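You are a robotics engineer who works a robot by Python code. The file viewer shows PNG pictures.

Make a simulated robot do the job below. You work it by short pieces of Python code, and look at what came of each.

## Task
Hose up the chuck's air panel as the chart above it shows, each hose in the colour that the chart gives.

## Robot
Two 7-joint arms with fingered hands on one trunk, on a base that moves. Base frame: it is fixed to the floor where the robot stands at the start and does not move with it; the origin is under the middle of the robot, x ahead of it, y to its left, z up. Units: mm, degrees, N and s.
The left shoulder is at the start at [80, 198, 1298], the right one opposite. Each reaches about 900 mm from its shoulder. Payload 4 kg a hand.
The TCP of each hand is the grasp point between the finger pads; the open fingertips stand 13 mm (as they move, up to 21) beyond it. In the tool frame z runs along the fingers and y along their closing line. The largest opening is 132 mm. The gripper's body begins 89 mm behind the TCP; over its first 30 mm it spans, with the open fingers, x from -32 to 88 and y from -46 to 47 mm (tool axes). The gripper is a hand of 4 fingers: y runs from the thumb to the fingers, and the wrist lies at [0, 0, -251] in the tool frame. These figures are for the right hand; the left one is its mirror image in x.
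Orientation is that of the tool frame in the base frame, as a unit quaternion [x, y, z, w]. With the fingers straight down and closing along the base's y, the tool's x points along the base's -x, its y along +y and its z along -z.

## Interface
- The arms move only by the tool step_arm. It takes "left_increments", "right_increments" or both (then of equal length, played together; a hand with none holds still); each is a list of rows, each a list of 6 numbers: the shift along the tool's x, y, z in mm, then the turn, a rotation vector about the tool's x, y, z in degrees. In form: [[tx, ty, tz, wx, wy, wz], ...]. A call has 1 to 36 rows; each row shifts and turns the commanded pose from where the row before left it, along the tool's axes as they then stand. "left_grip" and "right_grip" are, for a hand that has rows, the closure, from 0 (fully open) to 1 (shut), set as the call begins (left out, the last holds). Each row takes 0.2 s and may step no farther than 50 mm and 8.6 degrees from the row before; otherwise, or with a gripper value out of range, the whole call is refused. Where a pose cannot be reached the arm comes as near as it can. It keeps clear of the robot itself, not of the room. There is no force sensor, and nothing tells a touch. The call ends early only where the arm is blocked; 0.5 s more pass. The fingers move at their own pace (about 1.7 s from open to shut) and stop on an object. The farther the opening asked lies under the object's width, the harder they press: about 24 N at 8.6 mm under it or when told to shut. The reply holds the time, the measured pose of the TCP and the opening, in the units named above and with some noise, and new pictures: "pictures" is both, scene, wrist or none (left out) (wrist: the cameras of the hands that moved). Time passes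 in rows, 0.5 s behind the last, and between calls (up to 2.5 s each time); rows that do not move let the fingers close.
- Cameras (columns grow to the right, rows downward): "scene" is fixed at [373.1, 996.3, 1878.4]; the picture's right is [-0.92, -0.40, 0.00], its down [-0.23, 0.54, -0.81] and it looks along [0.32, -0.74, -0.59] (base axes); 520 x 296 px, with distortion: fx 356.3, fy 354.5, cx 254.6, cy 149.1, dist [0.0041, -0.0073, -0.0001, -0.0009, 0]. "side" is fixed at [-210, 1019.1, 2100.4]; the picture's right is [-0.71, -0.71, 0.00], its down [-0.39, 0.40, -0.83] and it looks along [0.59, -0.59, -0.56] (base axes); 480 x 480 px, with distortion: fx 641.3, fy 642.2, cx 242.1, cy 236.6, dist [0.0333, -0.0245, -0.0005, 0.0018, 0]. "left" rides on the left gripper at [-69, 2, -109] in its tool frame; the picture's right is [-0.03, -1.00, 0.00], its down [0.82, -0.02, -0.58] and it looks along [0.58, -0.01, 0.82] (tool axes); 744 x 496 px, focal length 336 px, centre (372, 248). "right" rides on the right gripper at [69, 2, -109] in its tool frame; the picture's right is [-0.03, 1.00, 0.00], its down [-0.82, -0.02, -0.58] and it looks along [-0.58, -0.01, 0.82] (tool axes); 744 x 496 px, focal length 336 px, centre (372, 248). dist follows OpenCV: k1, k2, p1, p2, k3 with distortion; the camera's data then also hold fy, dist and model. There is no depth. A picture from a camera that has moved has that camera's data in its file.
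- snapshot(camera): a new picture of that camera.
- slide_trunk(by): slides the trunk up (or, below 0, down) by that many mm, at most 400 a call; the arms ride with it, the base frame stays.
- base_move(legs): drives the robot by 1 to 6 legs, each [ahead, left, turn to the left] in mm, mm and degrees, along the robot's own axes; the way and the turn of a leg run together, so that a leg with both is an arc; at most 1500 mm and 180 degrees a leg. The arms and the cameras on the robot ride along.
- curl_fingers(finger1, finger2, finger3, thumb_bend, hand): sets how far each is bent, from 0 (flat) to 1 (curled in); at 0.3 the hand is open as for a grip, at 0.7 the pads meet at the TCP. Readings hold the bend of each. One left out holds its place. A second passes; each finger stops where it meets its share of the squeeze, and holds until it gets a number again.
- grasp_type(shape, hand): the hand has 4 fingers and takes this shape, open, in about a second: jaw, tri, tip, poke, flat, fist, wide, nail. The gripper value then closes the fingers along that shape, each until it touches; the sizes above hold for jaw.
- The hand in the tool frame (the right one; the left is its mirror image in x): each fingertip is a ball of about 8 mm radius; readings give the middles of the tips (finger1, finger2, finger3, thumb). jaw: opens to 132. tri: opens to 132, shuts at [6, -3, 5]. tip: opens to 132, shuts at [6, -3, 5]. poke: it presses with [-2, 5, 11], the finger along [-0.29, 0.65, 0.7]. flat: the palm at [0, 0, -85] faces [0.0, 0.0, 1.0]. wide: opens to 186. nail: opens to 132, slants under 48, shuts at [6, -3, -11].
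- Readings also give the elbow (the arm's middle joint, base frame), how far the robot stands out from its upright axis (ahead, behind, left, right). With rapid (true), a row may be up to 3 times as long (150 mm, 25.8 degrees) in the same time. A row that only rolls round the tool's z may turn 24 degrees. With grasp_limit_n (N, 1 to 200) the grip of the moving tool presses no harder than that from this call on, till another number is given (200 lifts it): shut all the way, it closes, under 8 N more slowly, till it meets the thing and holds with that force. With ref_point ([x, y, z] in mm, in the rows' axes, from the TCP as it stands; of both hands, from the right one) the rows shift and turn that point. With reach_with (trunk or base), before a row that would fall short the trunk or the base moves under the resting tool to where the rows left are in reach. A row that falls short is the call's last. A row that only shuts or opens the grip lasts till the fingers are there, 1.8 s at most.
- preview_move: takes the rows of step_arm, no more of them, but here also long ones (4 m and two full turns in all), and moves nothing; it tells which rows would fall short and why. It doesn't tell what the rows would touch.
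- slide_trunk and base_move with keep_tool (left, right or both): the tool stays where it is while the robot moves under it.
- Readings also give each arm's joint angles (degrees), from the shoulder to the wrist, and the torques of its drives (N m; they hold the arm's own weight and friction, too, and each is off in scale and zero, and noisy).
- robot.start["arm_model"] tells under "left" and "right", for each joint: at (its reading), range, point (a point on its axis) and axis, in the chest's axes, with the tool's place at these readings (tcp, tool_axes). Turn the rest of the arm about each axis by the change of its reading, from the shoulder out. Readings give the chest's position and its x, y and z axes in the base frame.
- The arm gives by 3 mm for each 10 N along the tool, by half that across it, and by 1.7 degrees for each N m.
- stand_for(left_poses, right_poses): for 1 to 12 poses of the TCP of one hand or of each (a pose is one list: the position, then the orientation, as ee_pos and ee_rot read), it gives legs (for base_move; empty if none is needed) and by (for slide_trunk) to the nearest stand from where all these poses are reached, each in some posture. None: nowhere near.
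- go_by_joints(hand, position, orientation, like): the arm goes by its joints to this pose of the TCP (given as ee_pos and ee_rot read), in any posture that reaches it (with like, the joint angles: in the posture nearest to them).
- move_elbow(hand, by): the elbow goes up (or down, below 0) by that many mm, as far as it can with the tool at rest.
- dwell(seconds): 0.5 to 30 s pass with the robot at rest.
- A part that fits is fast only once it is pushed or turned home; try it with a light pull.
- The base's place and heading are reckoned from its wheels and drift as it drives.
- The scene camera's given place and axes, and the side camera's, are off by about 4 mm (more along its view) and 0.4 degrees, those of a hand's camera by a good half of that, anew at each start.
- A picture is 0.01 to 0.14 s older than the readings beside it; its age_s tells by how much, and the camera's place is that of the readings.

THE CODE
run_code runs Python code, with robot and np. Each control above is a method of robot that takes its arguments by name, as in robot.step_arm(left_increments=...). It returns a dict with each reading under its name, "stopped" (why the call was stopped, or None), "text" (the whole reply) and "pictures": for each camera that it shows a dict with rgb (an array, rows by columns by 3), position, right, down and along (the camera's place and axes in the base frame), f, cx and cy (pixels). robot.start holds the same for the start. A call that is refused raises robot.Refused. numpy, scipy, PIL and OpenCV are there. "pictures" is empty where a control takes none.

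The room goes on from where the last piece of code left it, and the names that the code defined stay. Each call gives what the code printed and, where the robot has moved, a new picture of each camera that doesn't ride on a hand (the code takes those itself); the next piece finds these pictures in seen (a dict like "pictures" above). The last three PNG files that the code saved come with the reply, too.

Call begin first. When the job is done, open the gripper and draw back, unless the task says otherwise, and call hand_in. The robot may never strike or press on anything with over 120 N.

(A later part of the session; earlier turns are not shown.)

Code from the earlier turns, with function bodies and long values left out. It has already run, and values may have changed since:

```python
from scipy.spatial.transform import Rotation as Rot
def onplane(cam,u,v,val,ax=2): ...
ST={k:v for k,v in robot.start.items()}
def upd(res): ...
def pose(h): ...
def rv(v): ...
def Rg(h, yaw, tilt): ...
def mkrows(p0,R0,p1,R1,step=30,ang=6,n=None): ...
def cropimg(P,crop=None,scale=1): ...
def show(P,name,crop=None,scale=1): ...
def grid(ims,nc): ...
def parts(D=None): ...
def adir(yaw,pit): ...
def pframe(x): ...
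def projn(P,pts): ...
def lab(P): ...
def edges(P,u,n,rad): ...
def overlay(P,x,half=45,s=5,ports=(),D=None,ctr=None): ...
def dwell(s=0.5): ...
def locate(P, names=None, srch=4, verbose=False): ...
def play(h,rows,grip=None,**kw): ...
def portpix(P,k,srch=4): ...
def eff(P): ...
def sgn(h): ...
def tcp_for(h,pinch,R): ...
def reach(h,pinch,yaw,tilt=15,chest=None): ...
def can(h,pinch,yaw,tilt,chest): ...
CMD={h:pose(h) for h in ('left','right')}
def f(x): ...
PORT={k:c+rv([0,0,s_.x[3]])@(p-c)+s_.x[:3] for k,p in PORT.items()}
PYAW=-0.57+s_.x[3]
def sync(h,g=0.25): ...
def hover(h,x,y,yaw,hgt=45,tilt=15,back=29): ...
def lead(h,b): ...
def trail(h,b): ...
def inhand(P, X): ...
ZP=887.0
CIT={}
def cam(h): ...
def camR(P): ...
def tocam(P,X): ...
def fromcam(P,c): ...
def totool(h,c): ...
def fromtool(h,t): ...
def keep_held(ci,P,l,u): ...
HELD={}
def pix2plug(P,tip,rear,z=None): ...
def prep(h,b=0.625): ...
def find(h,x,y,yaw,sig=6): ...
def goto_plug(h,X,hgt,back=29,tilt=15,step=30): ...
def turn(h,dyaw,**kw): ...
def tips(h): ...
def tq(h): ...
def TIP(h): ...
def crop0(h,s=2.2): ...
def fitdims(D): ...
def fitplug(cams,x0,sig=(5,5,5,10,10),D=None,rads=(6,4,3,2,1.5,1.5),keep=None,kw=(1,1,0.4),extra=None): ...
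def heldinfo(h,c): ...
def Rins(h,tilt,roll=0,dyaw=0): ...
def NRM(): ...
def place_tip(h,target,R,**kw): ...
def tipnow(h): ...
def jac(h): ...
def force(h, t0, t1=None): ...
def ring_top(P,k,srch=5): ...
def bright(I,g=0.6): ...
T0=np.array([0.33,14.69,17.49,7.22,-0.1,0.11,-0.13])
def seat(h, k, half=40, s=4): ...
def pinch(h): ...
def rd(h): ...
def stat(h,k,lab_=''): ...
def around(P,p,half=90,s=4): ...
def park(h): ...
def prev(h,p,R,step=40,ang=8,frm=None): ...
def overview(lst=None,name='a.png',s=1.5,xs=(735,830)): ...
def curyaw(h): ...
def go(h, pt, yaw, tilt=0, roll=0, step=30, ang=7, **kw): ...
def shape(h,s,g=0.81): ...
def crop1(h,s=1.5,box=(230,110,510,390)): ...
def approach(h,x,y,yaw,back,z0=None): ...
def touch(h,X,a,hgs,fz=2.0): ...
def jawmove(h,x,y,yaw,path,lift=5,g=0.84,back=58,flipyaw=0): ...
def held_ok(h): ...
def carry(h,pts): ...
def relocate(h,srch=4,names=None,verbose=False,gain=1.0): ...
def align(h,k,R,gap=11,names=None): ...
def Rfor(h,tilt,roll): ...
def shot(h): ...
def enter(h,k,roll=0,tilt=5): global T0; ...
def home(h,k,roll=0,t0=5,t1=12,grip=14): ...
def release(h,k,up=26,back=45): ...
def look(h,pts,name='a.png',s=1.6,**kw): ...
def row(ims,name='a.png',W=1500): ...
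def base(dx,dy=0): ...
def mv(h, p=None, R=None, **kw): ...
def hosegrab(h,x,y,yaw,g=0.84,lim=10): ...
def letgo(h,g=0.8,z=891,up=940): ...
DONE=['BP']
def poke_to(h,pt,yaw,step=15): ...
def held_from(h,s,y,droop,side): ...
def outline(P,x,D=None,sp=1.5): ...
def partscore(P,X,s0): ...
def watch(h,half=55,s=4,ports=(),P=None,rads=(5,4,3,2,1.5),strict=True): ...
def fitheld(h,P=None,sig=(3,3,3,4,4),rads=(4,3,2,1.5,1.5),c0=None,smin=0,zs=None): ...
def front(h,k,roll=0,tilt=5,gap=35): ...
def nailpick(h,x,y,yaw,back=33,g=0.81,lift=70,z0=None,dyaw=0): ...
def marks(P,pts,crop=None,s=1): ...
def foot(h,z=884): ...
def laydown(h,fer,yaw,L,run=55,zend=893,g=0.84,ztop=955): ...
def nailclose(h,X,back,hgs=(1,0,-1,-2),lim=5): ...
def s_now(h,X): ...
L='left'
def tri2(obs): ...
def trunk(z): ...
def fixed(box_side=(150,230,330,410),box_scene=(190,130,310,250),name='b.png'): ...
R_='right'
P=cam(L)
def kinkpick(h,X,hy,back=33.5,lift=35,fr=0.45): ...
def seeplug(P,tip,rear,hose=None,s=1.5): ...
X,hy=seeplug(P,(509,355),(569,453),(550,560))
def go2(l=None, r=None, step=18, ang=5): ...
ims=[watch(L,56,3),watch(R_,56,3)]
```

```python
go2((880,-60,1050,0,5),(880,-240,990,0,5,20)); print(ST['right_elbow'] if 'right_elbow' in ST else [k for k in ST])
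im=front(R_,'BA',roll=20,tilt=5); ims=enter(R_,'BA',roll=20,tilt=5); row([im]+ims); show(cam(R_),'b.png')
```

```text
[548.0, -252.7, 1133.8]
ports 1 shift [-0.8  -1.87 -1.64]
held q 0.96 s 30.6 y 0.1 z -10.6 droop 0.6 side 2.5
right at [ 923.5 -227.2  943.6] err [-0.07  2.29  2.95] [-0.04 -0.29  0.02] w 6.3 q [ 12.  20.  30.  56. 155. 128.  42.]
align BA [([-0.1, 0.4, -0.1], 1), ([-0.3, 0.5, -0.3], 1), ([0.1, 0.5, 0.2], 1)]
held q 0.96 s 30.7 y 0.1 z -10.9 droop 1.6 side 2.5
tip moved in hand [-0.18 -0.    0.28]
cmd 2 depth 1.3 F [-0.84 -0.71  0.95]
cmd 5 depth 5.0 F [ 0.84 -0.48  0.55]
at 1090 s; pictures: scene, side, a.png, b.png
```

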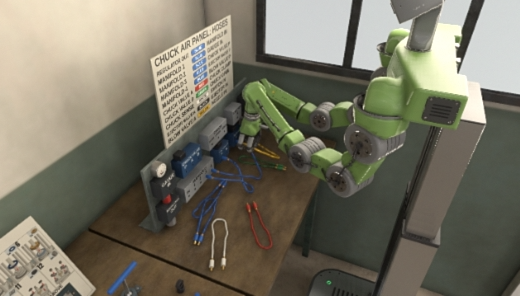

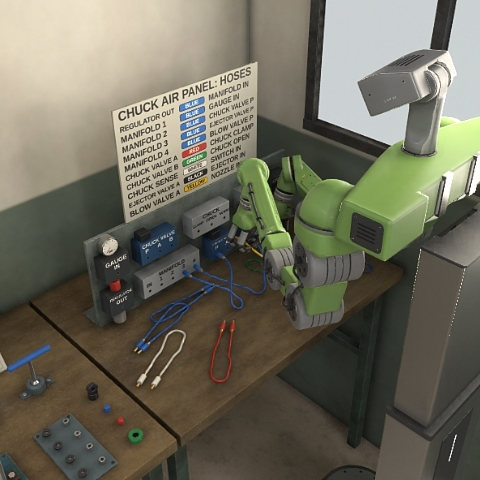

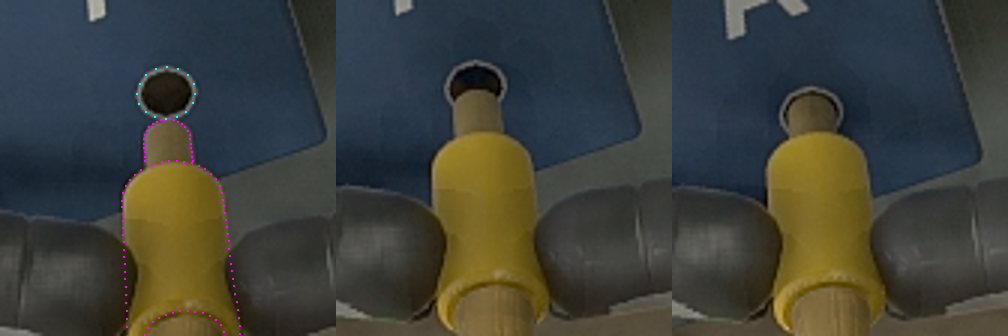

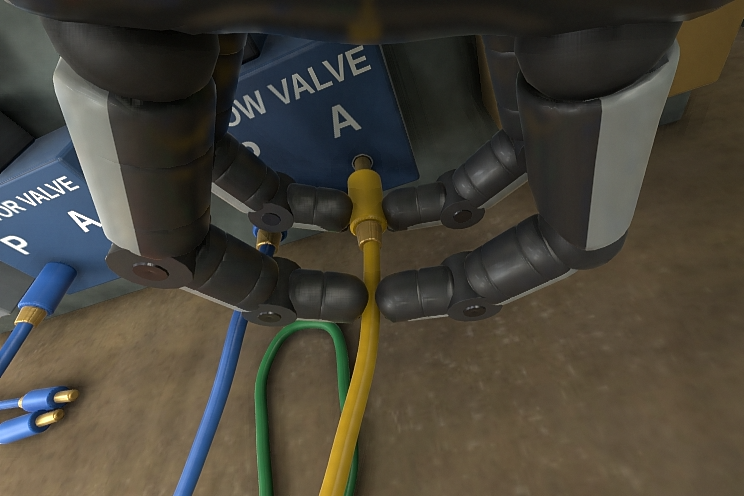

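```python
ims=home(R_,'BA',roll=20); row(ims)
```

```text
push ['7:5.3/3N', '9:7.8/4N', '11:10.1/5N', '13:10.2/8N', '15:11.2/12N', '17:12.1/14N', '19:13.6/16N', '21:16.5/13N']
pull ['15:15.8/-1N', '11:14.9/-10N', '13.5:15.0/-4N']
at 1097 s; pictures: scene, side, a.png
```

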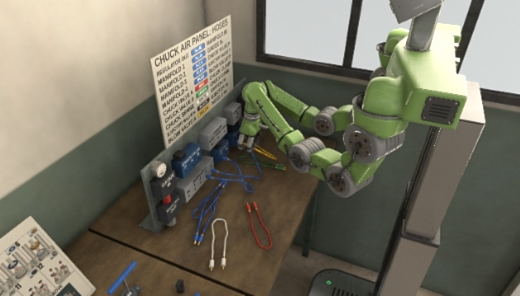

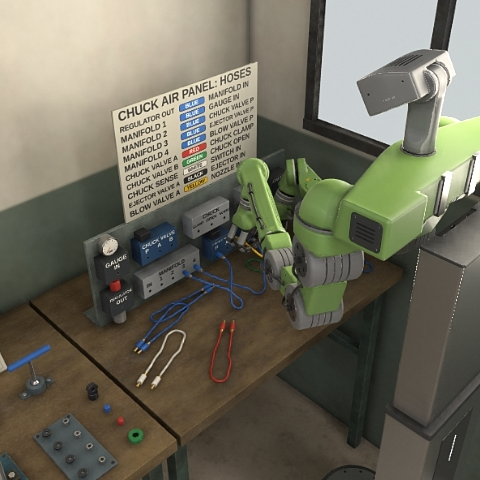

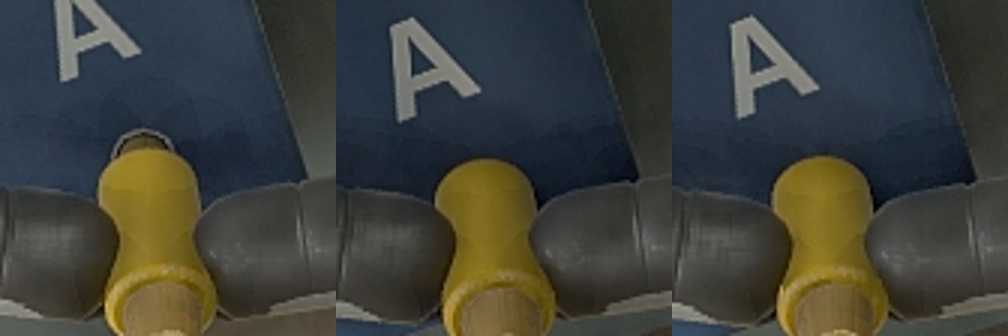

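```python
P,im=release(R_,'BA'); go(R_,[860,-320,1030],0,tilt=5,step=25)
im2=front(L,'SE',roll=0,tilt=2); ims=enter(L,'SE',roll=0,tilt=2); row([im,im2]+ims); show(cam(L),'b.png')
```

```text
BA seated depth 13.3 q 0.78 ports 0
ports 4 shift [-1.23 -3.36 -0.68]
held q 0.98 s 30.3 y -1.0 z -10.4 droop 2.2 side 1.6
left at [ 916.3  -89.4 1060.8] err [-0.04  4.14  1.96] [-0.36 -0.18  0.14] w 5.8 q [-29.  42.  31.  38. 125. 140.  65.]
left at [ 921.9  -90.2 1059.7] err [1.56 3.38 0.86] [-0.37 -0.07  0.14] w 5.8 q [-28.  44.  28.  38. 126. 139.  66.]
left at [ 925.8  -89.2 1058.9] err [1.46 4.41 0.06] [-0.37 -0.18  0.25] w 5.8 q [-28.  46.  27.  37. 127. 138.  66.]
align SE [([-2.6, 0.6, 0.8], 4), ([-0.8, -0.1, -0.3], 4), ([-0.8, 0.6, 0.2], 4)]
held q 0.98 s 30.5 y -0.9 z -10.0 droop 2.4 side 1.7
tip moved in hand [0.16 0.08 0.48]
cmd 2 depth 3.2 F [-0.34  0.12  0.59]
cmd 5 depth 6.6 F [ 2.34 -0.03  0.76]
at 1109 s; pictures: scene, side, a.png, b.png
```

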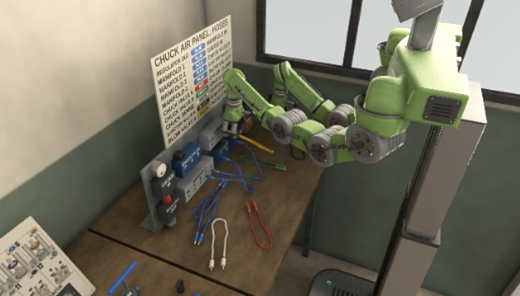

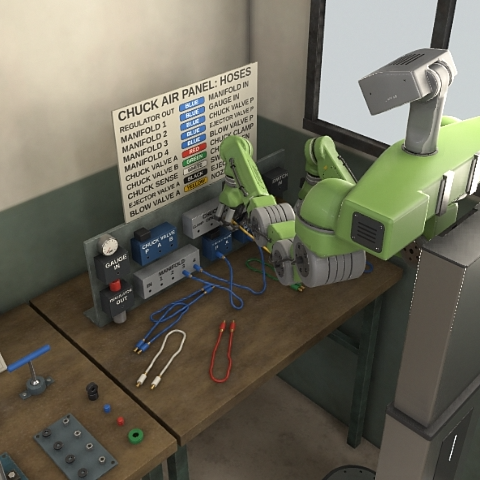

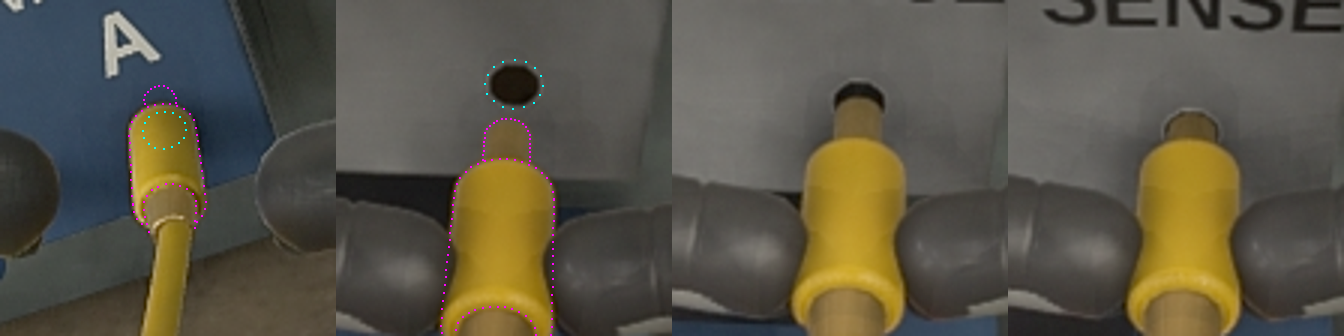

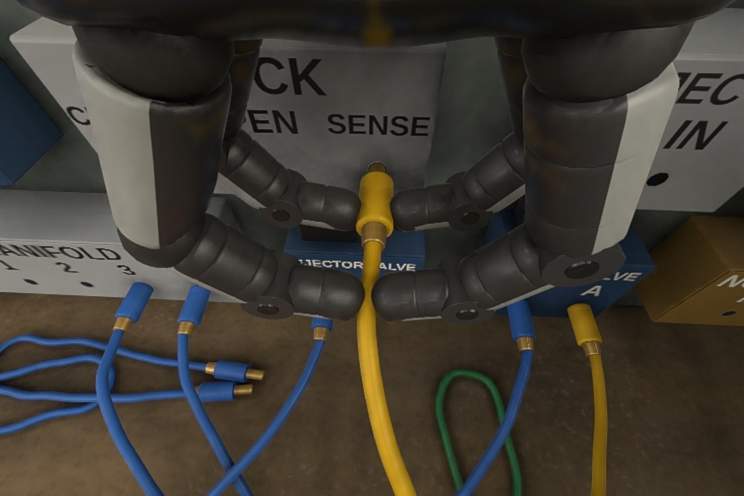

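```python
def parkin(h,k,roll=0,tilt=2,ds=(7,8.5)):
    R=Rfor(h,tilt,roll); s=heldinfo(h,HELD[h])[0]
    for d in ds:
        place_tip(h,PORT[k]+d*NRM(),R,step=3,tol=9); F=force(h,T0); print('cmd %.1f depth %.1f F'%(d,s-(PORT[k]-rd(h))@NRM()),F)
        if F[0]>6: break
    place_tip(h,PORT[k]+(d-1)*NRM(),R,step=3,tol=9); ims=[shot(h)]
    play(h,[[0]*6],grip=0.815,grasp_limit_n=20); ims.append(shot(h)); p,R=CMD[h]; mv(h,p-R[:,2]*26-4*NRM(),step=8,tol=5); mv(h,CMD[h][0]-45*NRM()+[0,0,12],step=20,tol=5); sync(h,0.4)
    P=locate(cam(h),names=[n for n in PORT if n not in DONE and n!=k]); X,q=fitplug([P],np.r_[PORT[k]+7*NRM(),PYAW,0],sig=(3,.3,.15,2,2),keep=lambda ci,P,l,u:l[:,0]<-9)
    print(k,'parked depth %.1f q %.2f ports %d'%((X[:3]-PORT[k])@NRM(),q,P['nports']),X); ims.append(bright(overlay(P,X,56,3,ports=[PORT[k]],ctr=PORT[k]-15*NRM()),0.75)); return P,ims
P,ims=parkin(L,'SE'); row(ims); show(P,'b.png')
```

```text
cmd 7.0 depth 6.9 F [ 2.11 -0.04  0.66]
cmd 8.5 depth 8.6 F [ 2.62 -0.17  0.59]
SE parked depth 5.8 q 0.79 ports 4 [ 989.04  -92.76 1069.72    0.63    0.62]
at 1114 s; pictures: scene, side, a.png, b.png
```

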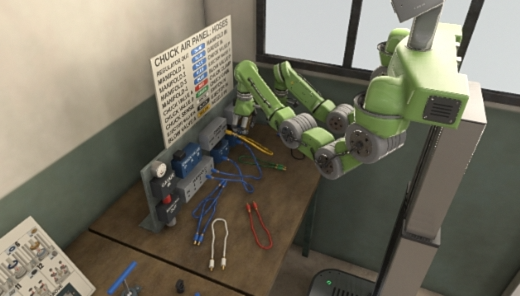

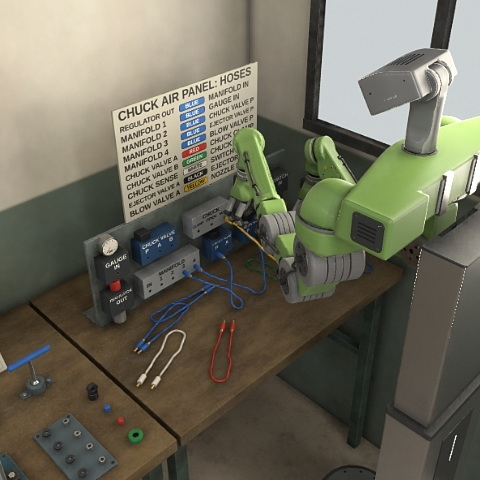

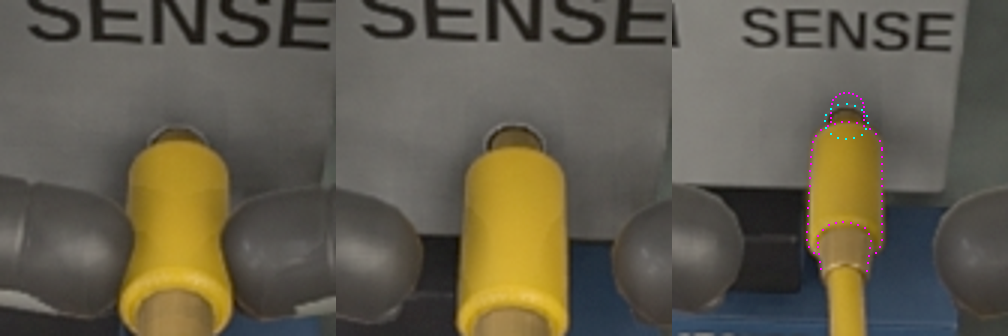

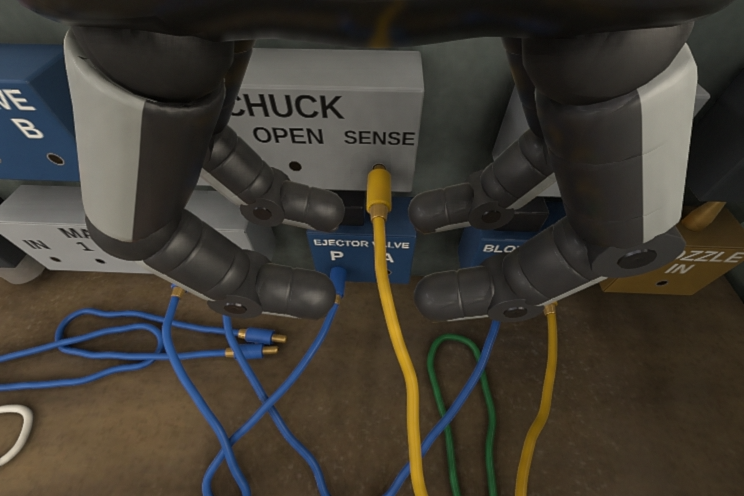

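```python
go(L,[870,0,1115],0,tilt=5,step=25); go(L,[830,230,1100],0,tilt=10,step=40)
go(R_,[870,-300,1120],0,tilt=5,step=25); go(R_,[910,-125,1110],0,tilt=3,step=25)
free=[n for n in PORT if n not in DONE and n!='SE']
def reloc(h,names,srch=7,gain=1.0):
    P=locate(cam(h),srch=srch,names=names); R=camR(P)@CIT[h][1].T; p=P['position']-R@CIT[h][0]; p0,R0=CMD[h]
    CMD[h]=(p0+gain*(p-p0),rv(gain*Rot.from_matrix(R@R0.T).as_rotvec(degrees=True))@R0); print('ports',P['nports'],'shift',P['shift']); return P
Pa=reloc(R_,free); go(R_,[910,-80,1110],0,tilt=3,step=25,tol=6); Pb=reloc(R_,free)
row([cropimg(Pa,(150,80,600,496),1.6),cropimg(Pb,(150,80,600,496),1.6)],'a.png')
```

```text
right at [ 852.6 -295.8 1109.8] err [-0.38  4.2   1.83] [ 0.   -0.27 -0.11] w 25.4 q [ 12.  -0.  81.  43. 106. 165.   4.]
ports 5 shift [-0.05 -1.32 -0.42]
ports 6 shift [-0.84 -0.15 -0.19]
at 1124 s; pictures: scene, side, a.png
```

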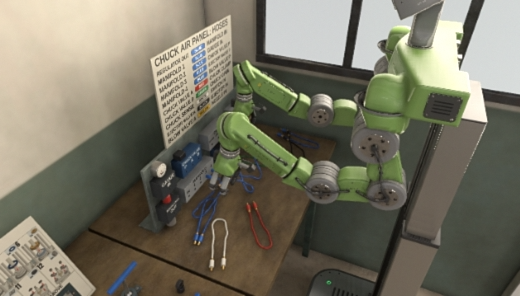

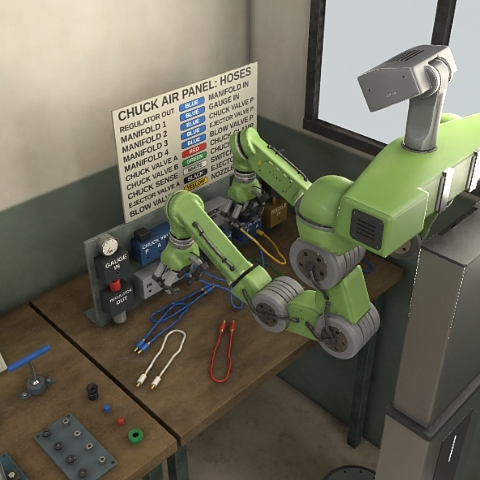

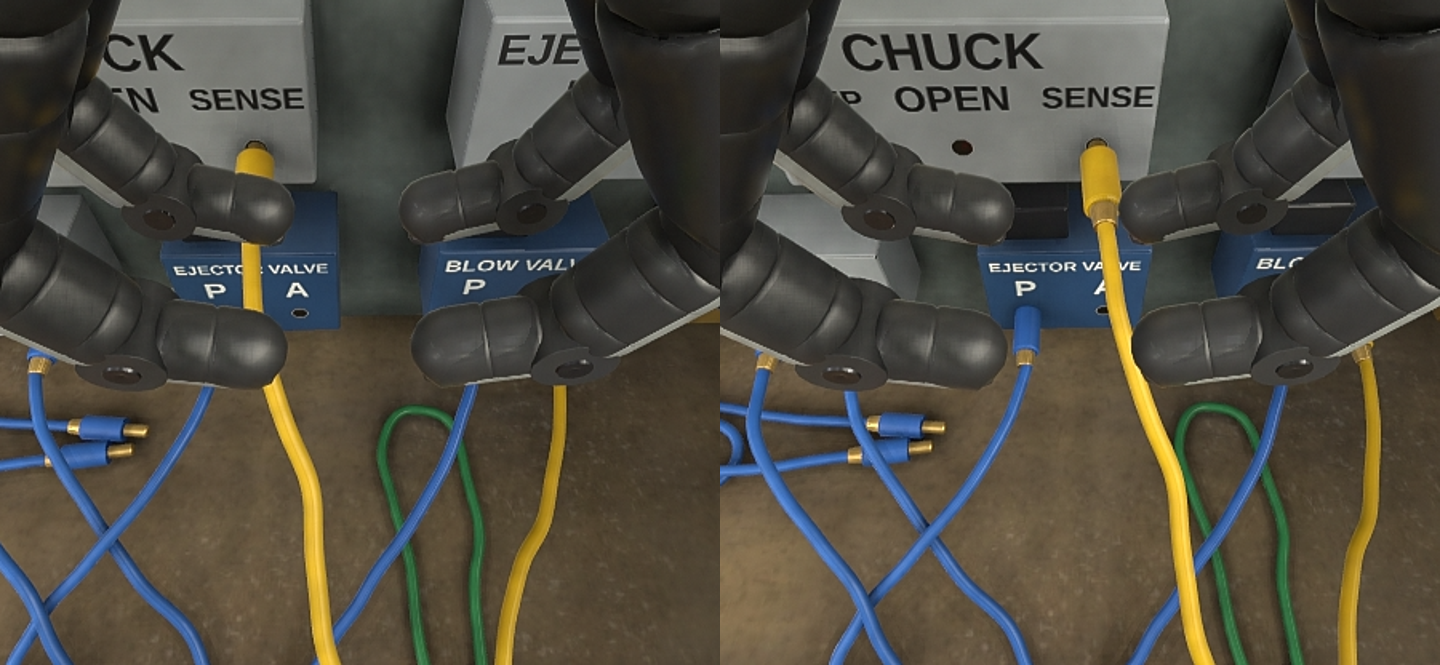

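```python
c=lambda u,v:(150+u/1.6,80+v/1.6)
for (ua,ub,v) in [(251,391,260),(253,396,300),(277,435,400),(311,456,480)]:
    print(tri2([(Pa,*c(ua,v)),(Pb,*c(ub,v))])-PORT['SE'])
X,q=fitplug([Pb],np.r_[PORT['SE']+6*NRM(),PYAW,0],sig=(3,.3,.15,2,2),keep=lambda ci,P,l,u:l[:,0]<-9); print(X,q)
```

```text
[-52.58  -2.15  -4.79]
[-65.28  -3.14  -9.87]
[-98.46 -12.29 -13.99]
[-112.94  -20.75  -42.94]
[ 988.92  -92.73 1069.72    0.32    0.46] 0.7374685738086703
at 1124 s; pictures: none, as the robot has not moved
```

```python
def regrip(h,k,dep,tilt=10,roll=0,back=33,dz=-0.5):
    free=[n for n in PORT if n not in DONE and n!=k and n not in PARKED]; R=Rins(h,tilt,roll); tg=PORT[k]+(dep-back)*NRM()+[0,0,dz]
    mv(h,tcp_for(h,tg-R[:,2]*30-8*NRM(),R),R,step=15,tol=6); reloc(h,free,gain=0.8)
    mv(h,tcp_for(h,tg-R[:,2]*14,R),R,step=8,tol=6); reloc(h,free,gain=0.5); ims=[crop1(h,1.2)]
    mv(h,tcp_for(h,tg,R),R,step=6,tol=6); P=reloc(h,free,gain=0.0); ims.append(crop1(h,1.2))
    if np.linalg.norm(P['shift'])>1.2 and P['nports']>=2: reloc(h,free,gain=0.6); mv(h,tcp_for(h,tg,R),R,step=6,tol=6)
    play(h,[[0]*6],grip=1.0,grasp_limit_n=5); dwell(1.5); print(tips(h)[:,1]); ims.append(crop1(h,1.2))
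    HELD[h]=held_from(h,back,0,tilt,0); return ims
PARKED=['SE']
ims=regrip(R_,'SE',5.8); row(ims)
```

```text
ports 3 shift [ 0.17 -1.51 -0.74]
ports 2 shift [-0.1   0.54  0.33]
ports 2 shift [ 0.53  0.39 -0.92]
[  7.5  11.5 -14.1 -11.1]
at 1130 s; pictures: scene, side, a.png
```

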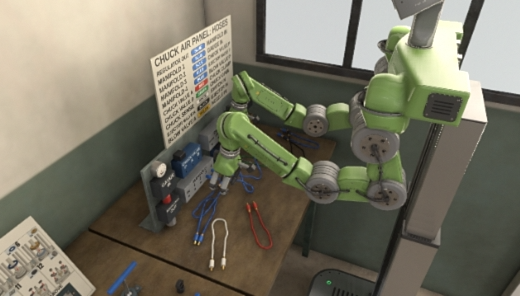

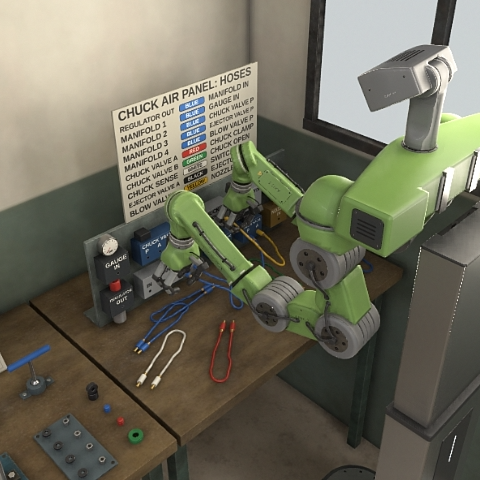

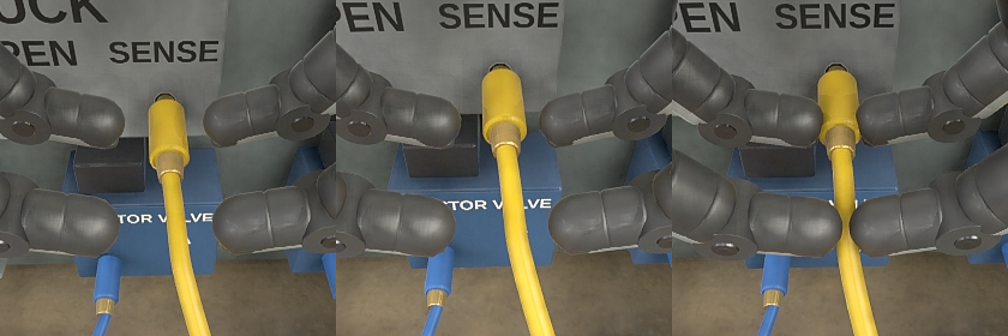

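```python
def unpark(h,k):
    t0=tq(h)
    for d in (4,4,6): mv(h,CMD[h][0]-d*NRM(),step=3,tol=9); print(force(h,t0))
    mv(h,CMD[h][0]-25*NRM(),step=10,tol=9); held_ok(h)
    if k in PARKED: PARKED.remove(k)
    return watch(h,56,3,rads=(8,6,4,3,2,1.5))
im=unpark(R_,'SE'); im.save('a.png')
```

```text
[-6.61 -0.72  0.28]
[ 0.97  0.53 -0.42]
[-1.26 -0.02  0.31]
held q 0.96 s 33.6 y -0.9 z -8.5 droop 6.1 side 1.7
at 1134 s; pictures: scene, side, a.png
```

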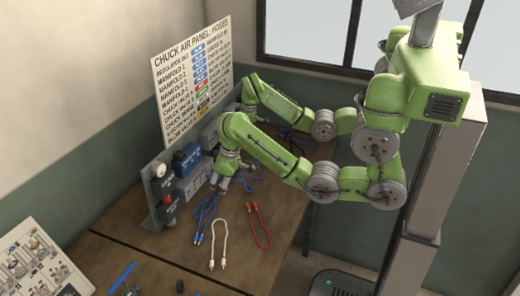

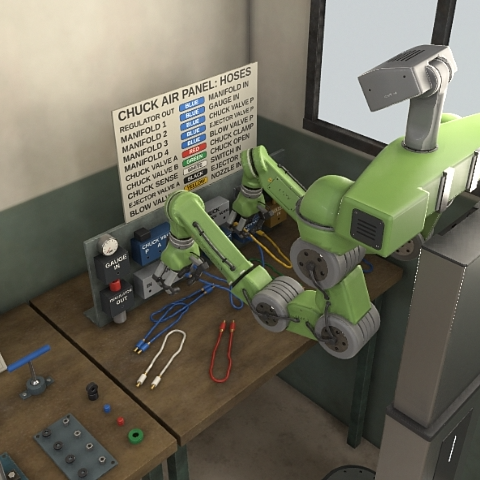

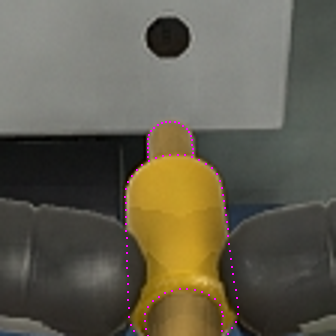

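```python
carry(R_,[(905,-200,1065,0,8),(900,-300,1050,0,8),(895,-339,1000,0,8)]); ims=[watch(R_,56,3)]
im=front(R_,'NZ',tilt=9); ims+=[im]+enter(R_,'NZ',tilt=9); row(ims); show(cam(R_),'b.png'); print(ST['right_elbow'])
```

```text
right at [ 886.4 -297.9 1038.1] err [2.76 2.1  1.  ] [-0.01 -0.15  0.11] w 4.2 q [ 12.   9.  49.  65. 119. 151.  17.]
held q 0.69 s 34.0 y -1.0 z -8.0 droop 7.0 side 2.8
ports 1 shift [-0.58 -2.76 -0.63]
held q 0.82 s 34.3 y -1.1 z -7.8 droop 5.4 side 3.1
right at [ 912.2 -332.9  944. ] err [1.01 3.29 1.93] [0.01 0.17 0.58] w 4.2 q [ 15.  19.  26.  67. 135. 130.  32.]
right at [ 921.4 -333.   944. ] err [2.21 3.26 1.93] [0.03 0.05 0.23] w 4.2 q [ 14.  21.  25.  66. 136. 129.  34.]
align NZ [([-0.1, 0.8, -0.3], 1), ([0.2, -0.1, 0.3], 1), ([0.3, 0.6, 0.4], 1)]
held q 0.83 s 34.1 y -1.1 z -7.3 droop 4.0 side 2.9
tip moved in hand [ 0.18 -0.09 -0.33]
cmd 2 depth 4.1 F [ 1.01 -0.04 -0.46]
cmd 5 depth 3.8 F [ 4.48  0.06 -0.22]
[601.6, -261.0, 1119.3]
at 1145 s; pictures: scene, side, a.png, b.png
```

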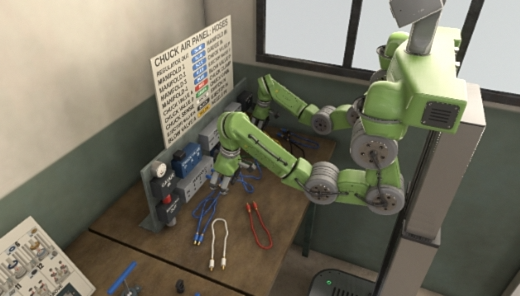

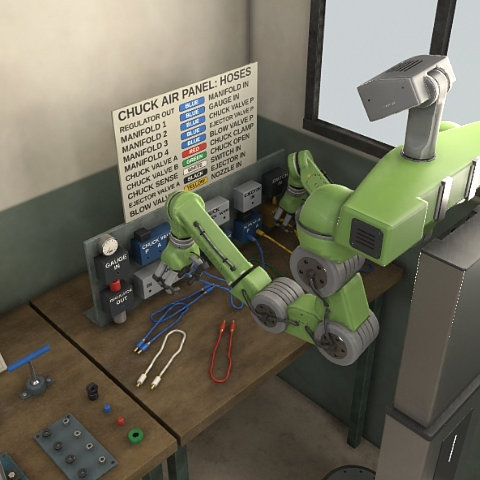

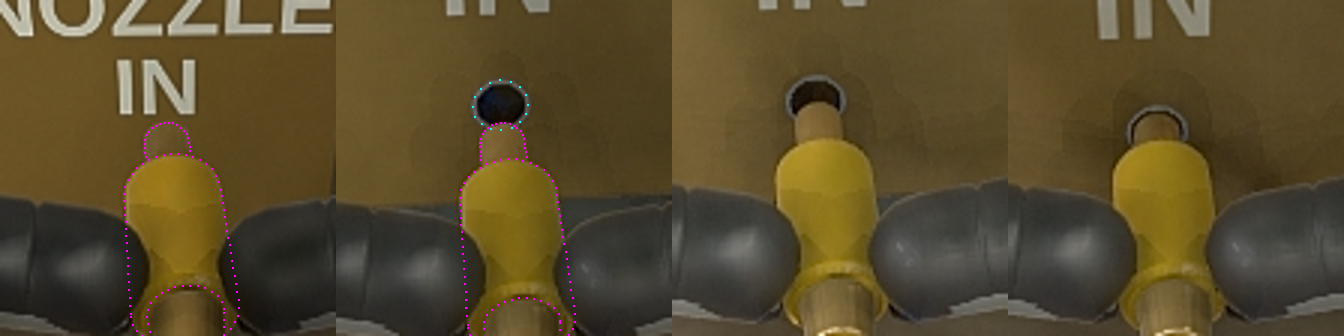

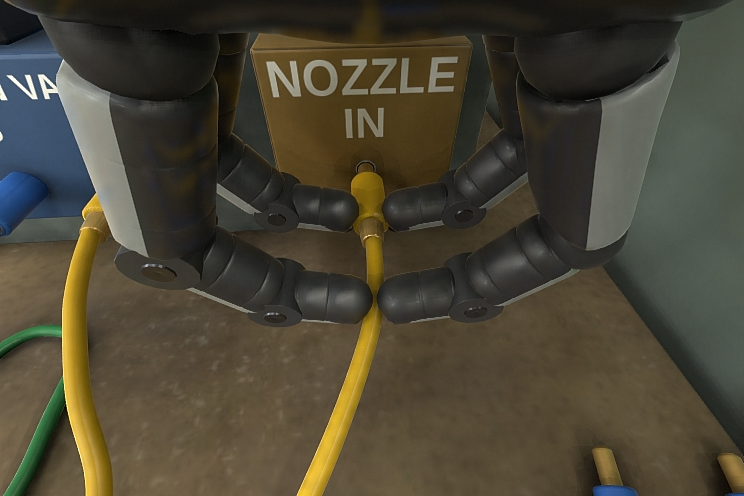

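```python
ims=home(R_,'NZ',t0=9,t1=12); row(ims); print(tips(R_)[:,1])
```

```text
push ['7:6.3/4N', '9:9.0/4N', '11:10.1/5N', '13:11.6/9N', '15:12.2/12N', '17:13.7/12N', '19:16.5/12N']
pull ['15:16.4/3N', '11:15.2/-7N', '13.5:15.2/-2N']
[  7.5  10.8 -12.7  -8.5]
at 1152 s; pictures: scene, side, a.png
```

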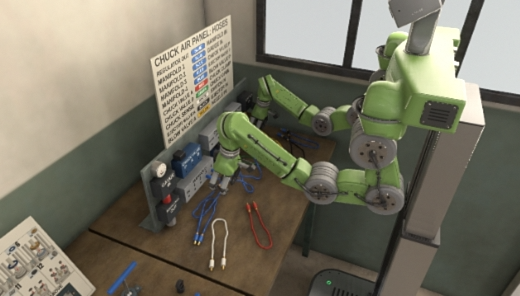

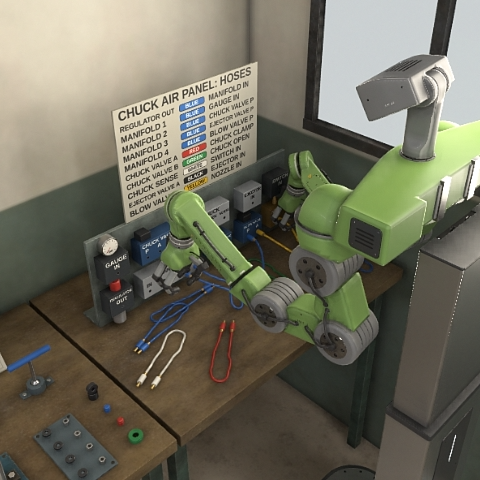

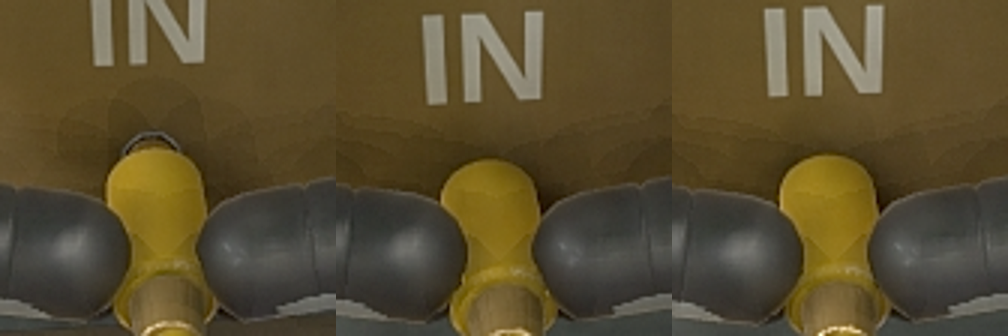

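```python
P,im=release(R_,'NZ'); go(R_,[890,-330,1040],0,step=25); Pn=cam(R_); row([im,cropimg(Pn,None,1)],'b.png')
go(L,[850,230,1060],0,tilt=10,step=40); base(-120,0)
cams=look(R_,[(780,-340,1040),(690,-340,1010),(690,-220,1010)],name='a.png',s=2.6,x0=560,x1=1000,y0=-490,y1=-40)
```

```text
right at [ 890.8 -332.8  984.1] err [0.86 3.03 2.78] [ 0.13 -0.29 -0.16] w 25.2 q [ 16.  11.  34.  75. 130. 139.  26.]
NZ seated depth 13.9 q 0.75 ports 0
base [189.2, -11.9, 0.3] chest [190.6, -11.5, 1372.2]
at 1163 s; pictures: scene, side, b.png, a.png
```

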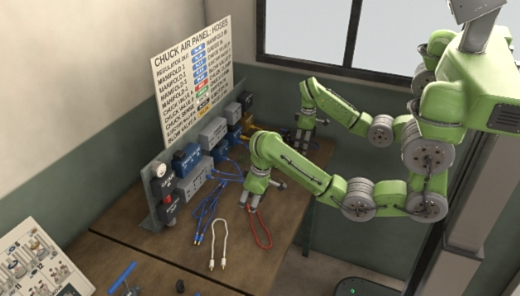

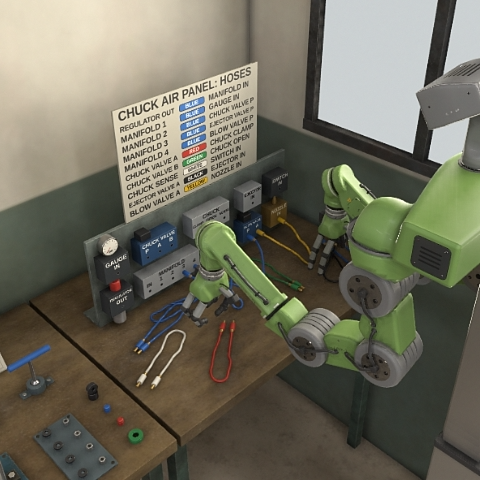

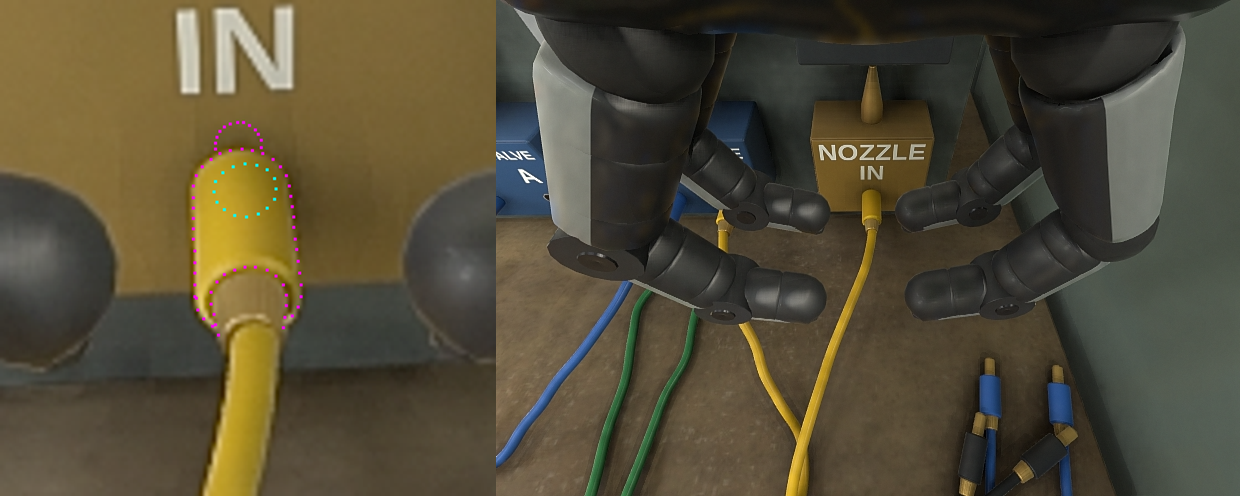

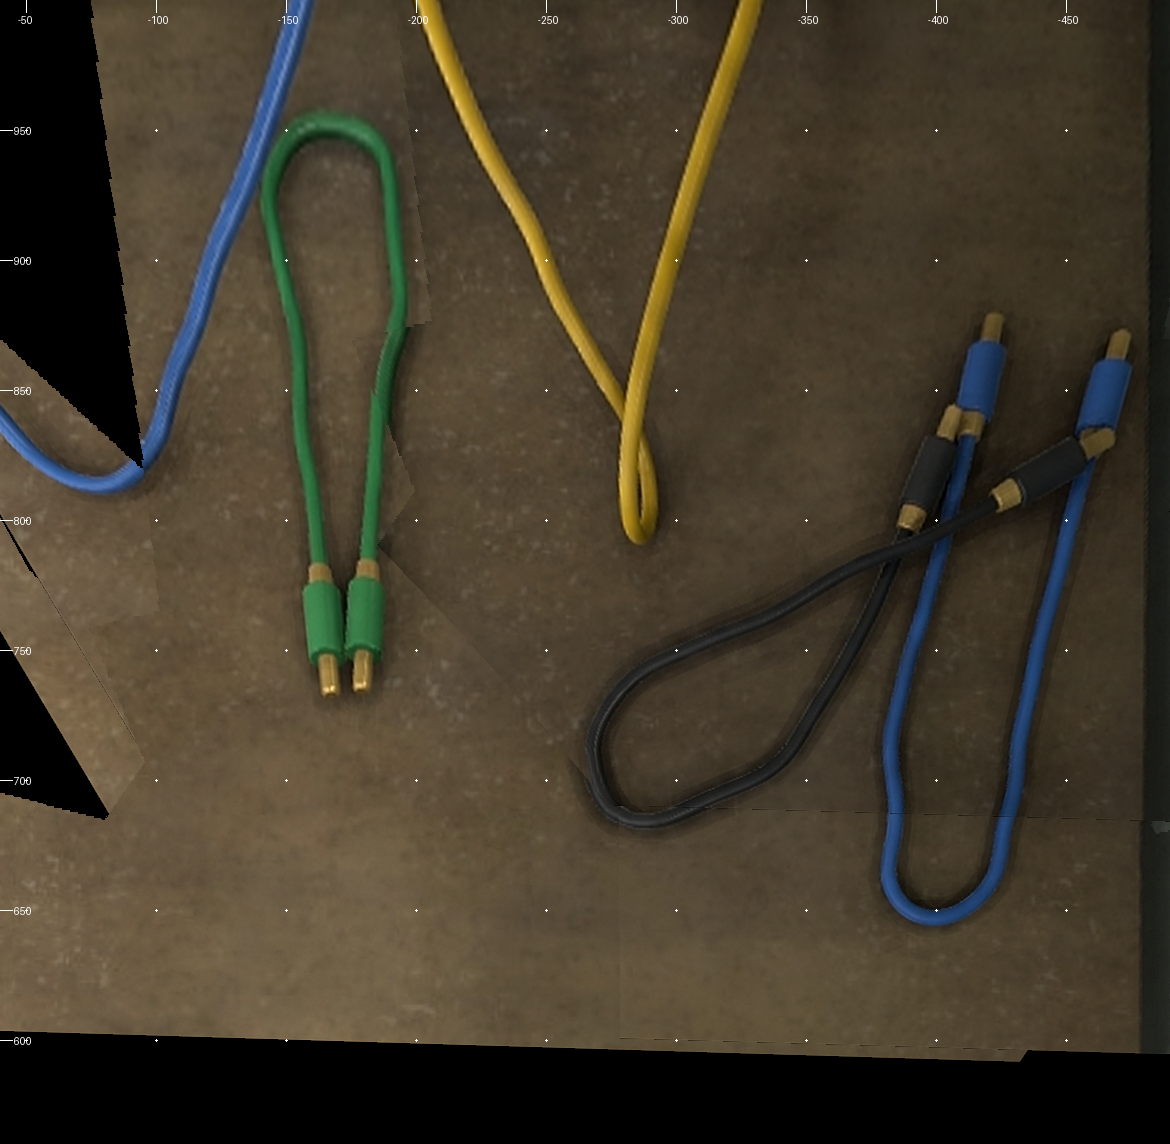

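```python
go(L,[720,260,1040],0,tilt=10,step=40)
ims=hosegrab(R_,689,-302,113); print(tips(R_)[:,1])
go(R_,[685,-295,960],113,step=12); ims.append(crop1(R_,1.2)); trunk(1425)
go(R_,[680,-270,1090],125,step=15); ims.append(crop1(R_,1.2)); row(ims); S,C=fixed((230,170,410,350),(240,100,360,220))
```

```text
left at [ 705.6  263.5 1025.6] err [ 1.5   3.5  -0.93] [ 0.01 -0.21 -0.11] w 23.5 q [ 11. -15.  69.  66. 127. 142.  25.]
down at 0.0 Fz -6.5
[ 7.7  8.2 -6.1 -3.9]
chest [193.0, -10.7, 1424.0]
at 1182 s; pictures: scene, side, a.png, b.png
```

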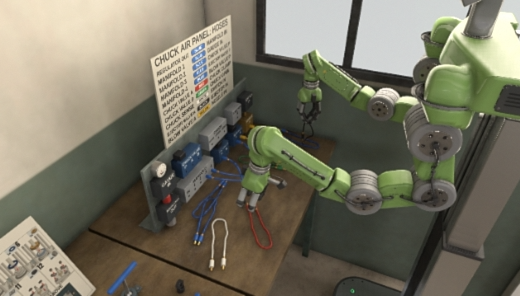

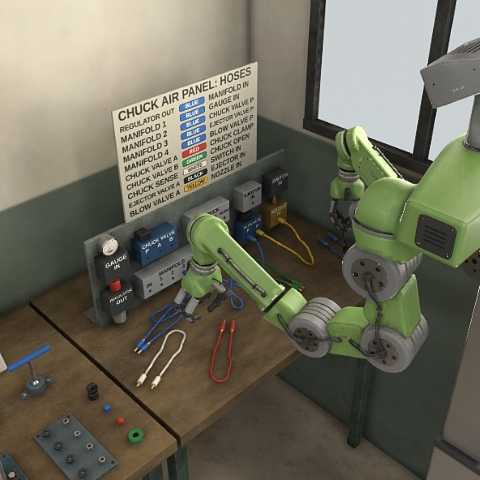

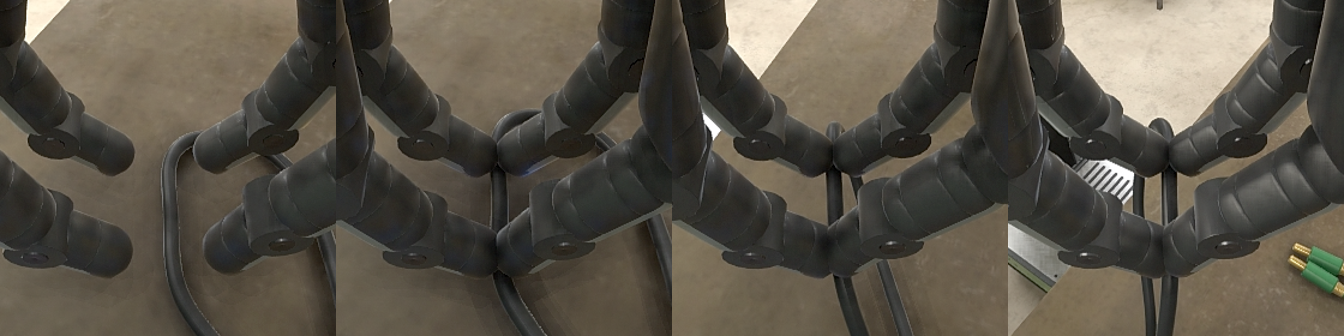

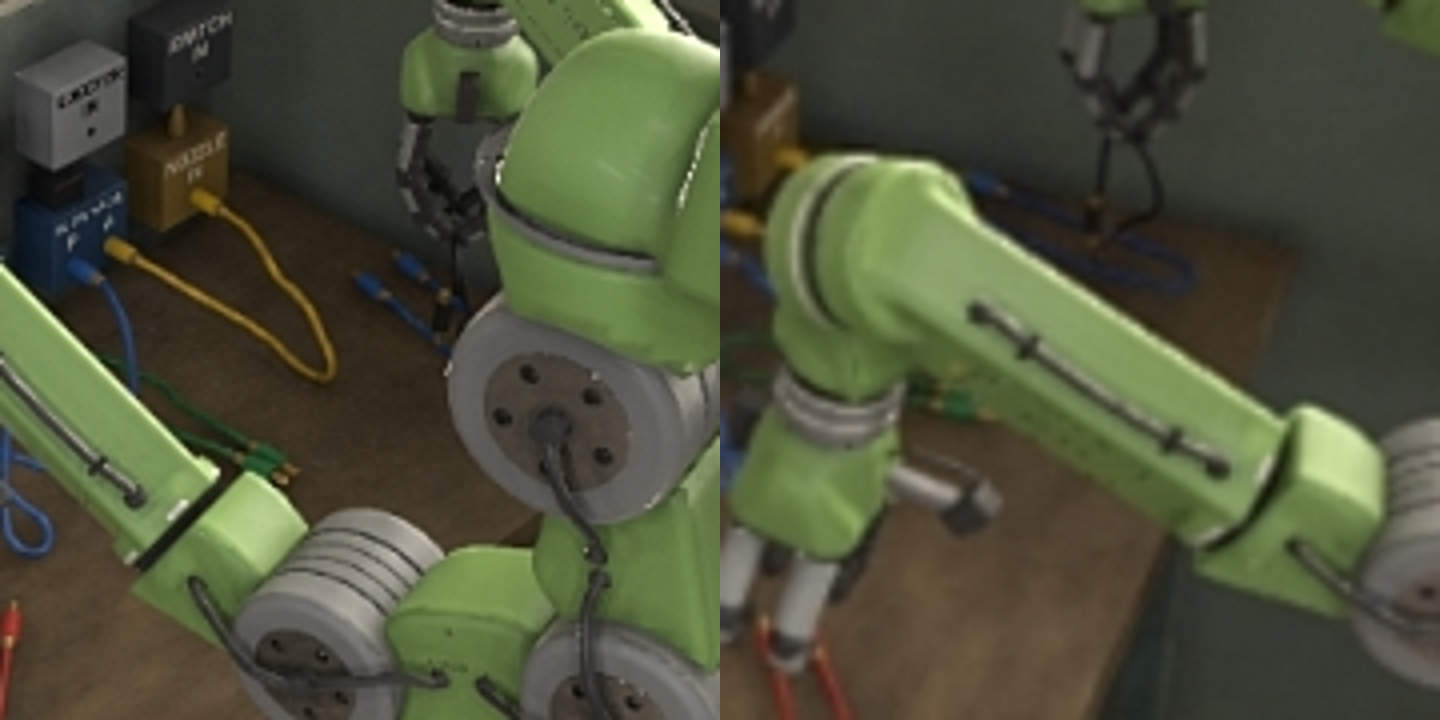

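```python
go(L,[760,330,1100],-60,tilt=10,step=40)
go(R_,[660,-150,1110],150,step=18); go(R_,[690,-45,1100],178,step=18); dwell(0.8)
S,C=fixed((190,210,370,390),(220,110,340,230))
```

```text
at 1192 s; pictures: scene, side, b.png
```

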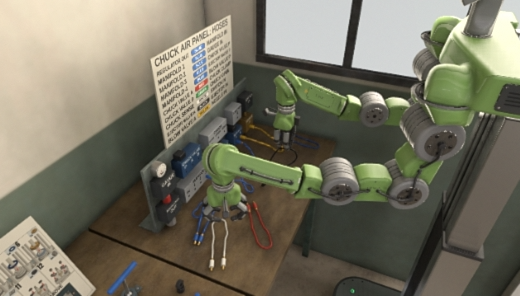

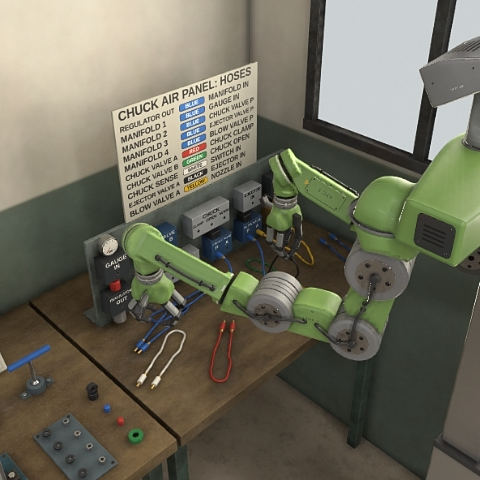

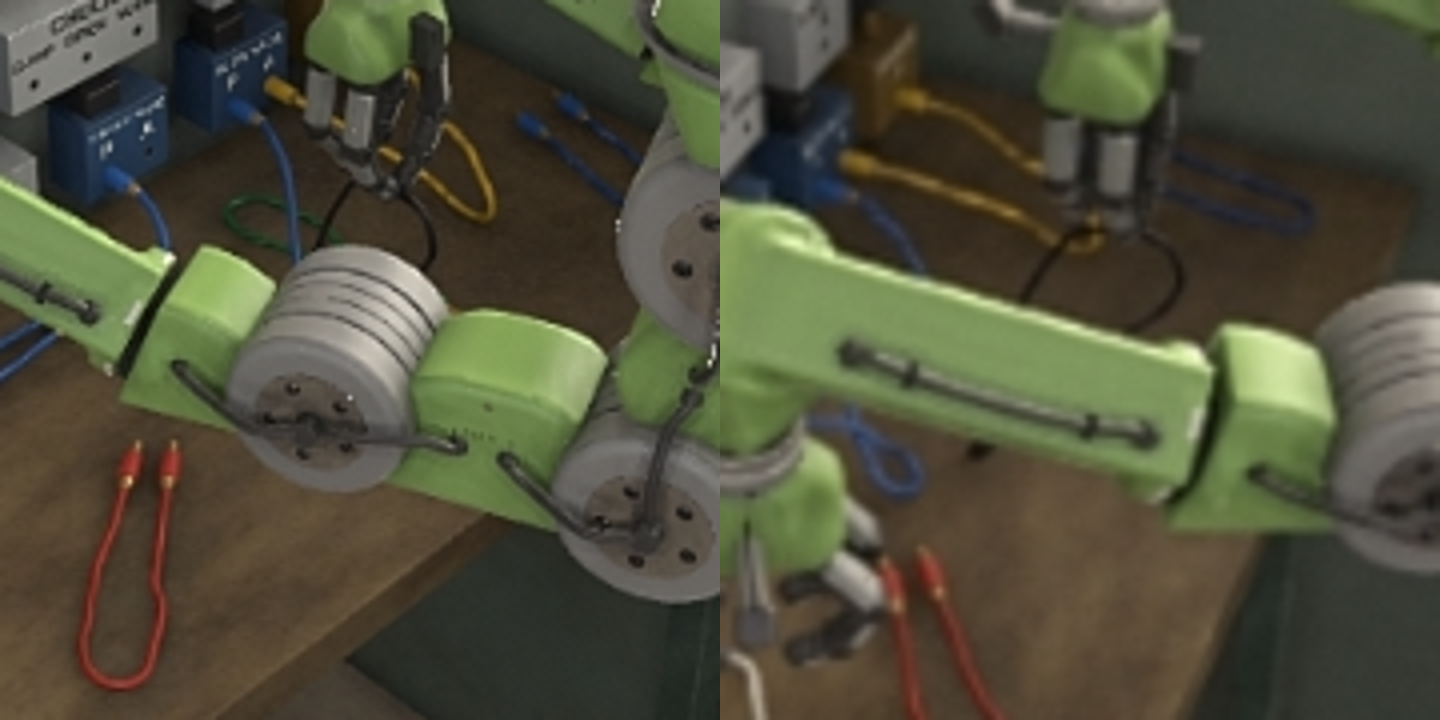

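```python
go(L,[720,190,1010],-90,tilt=15,step=40)
ims=[cropimg(cam(L),(220,40,520,340),1.4)]
for w in [(690,-45,1050),(640,-45,975),(590,-45,915),(562,-45,893)]:
    go(R_,w,180,step=12); ims.append(cropimg(cam(L),(220,40,520,340),1.4))
grid(ims,3).save('a.png'); show(cam(R_),'b.png')
```

```text
at 1205 s; pictures: scene, side, a.png, b.png
```

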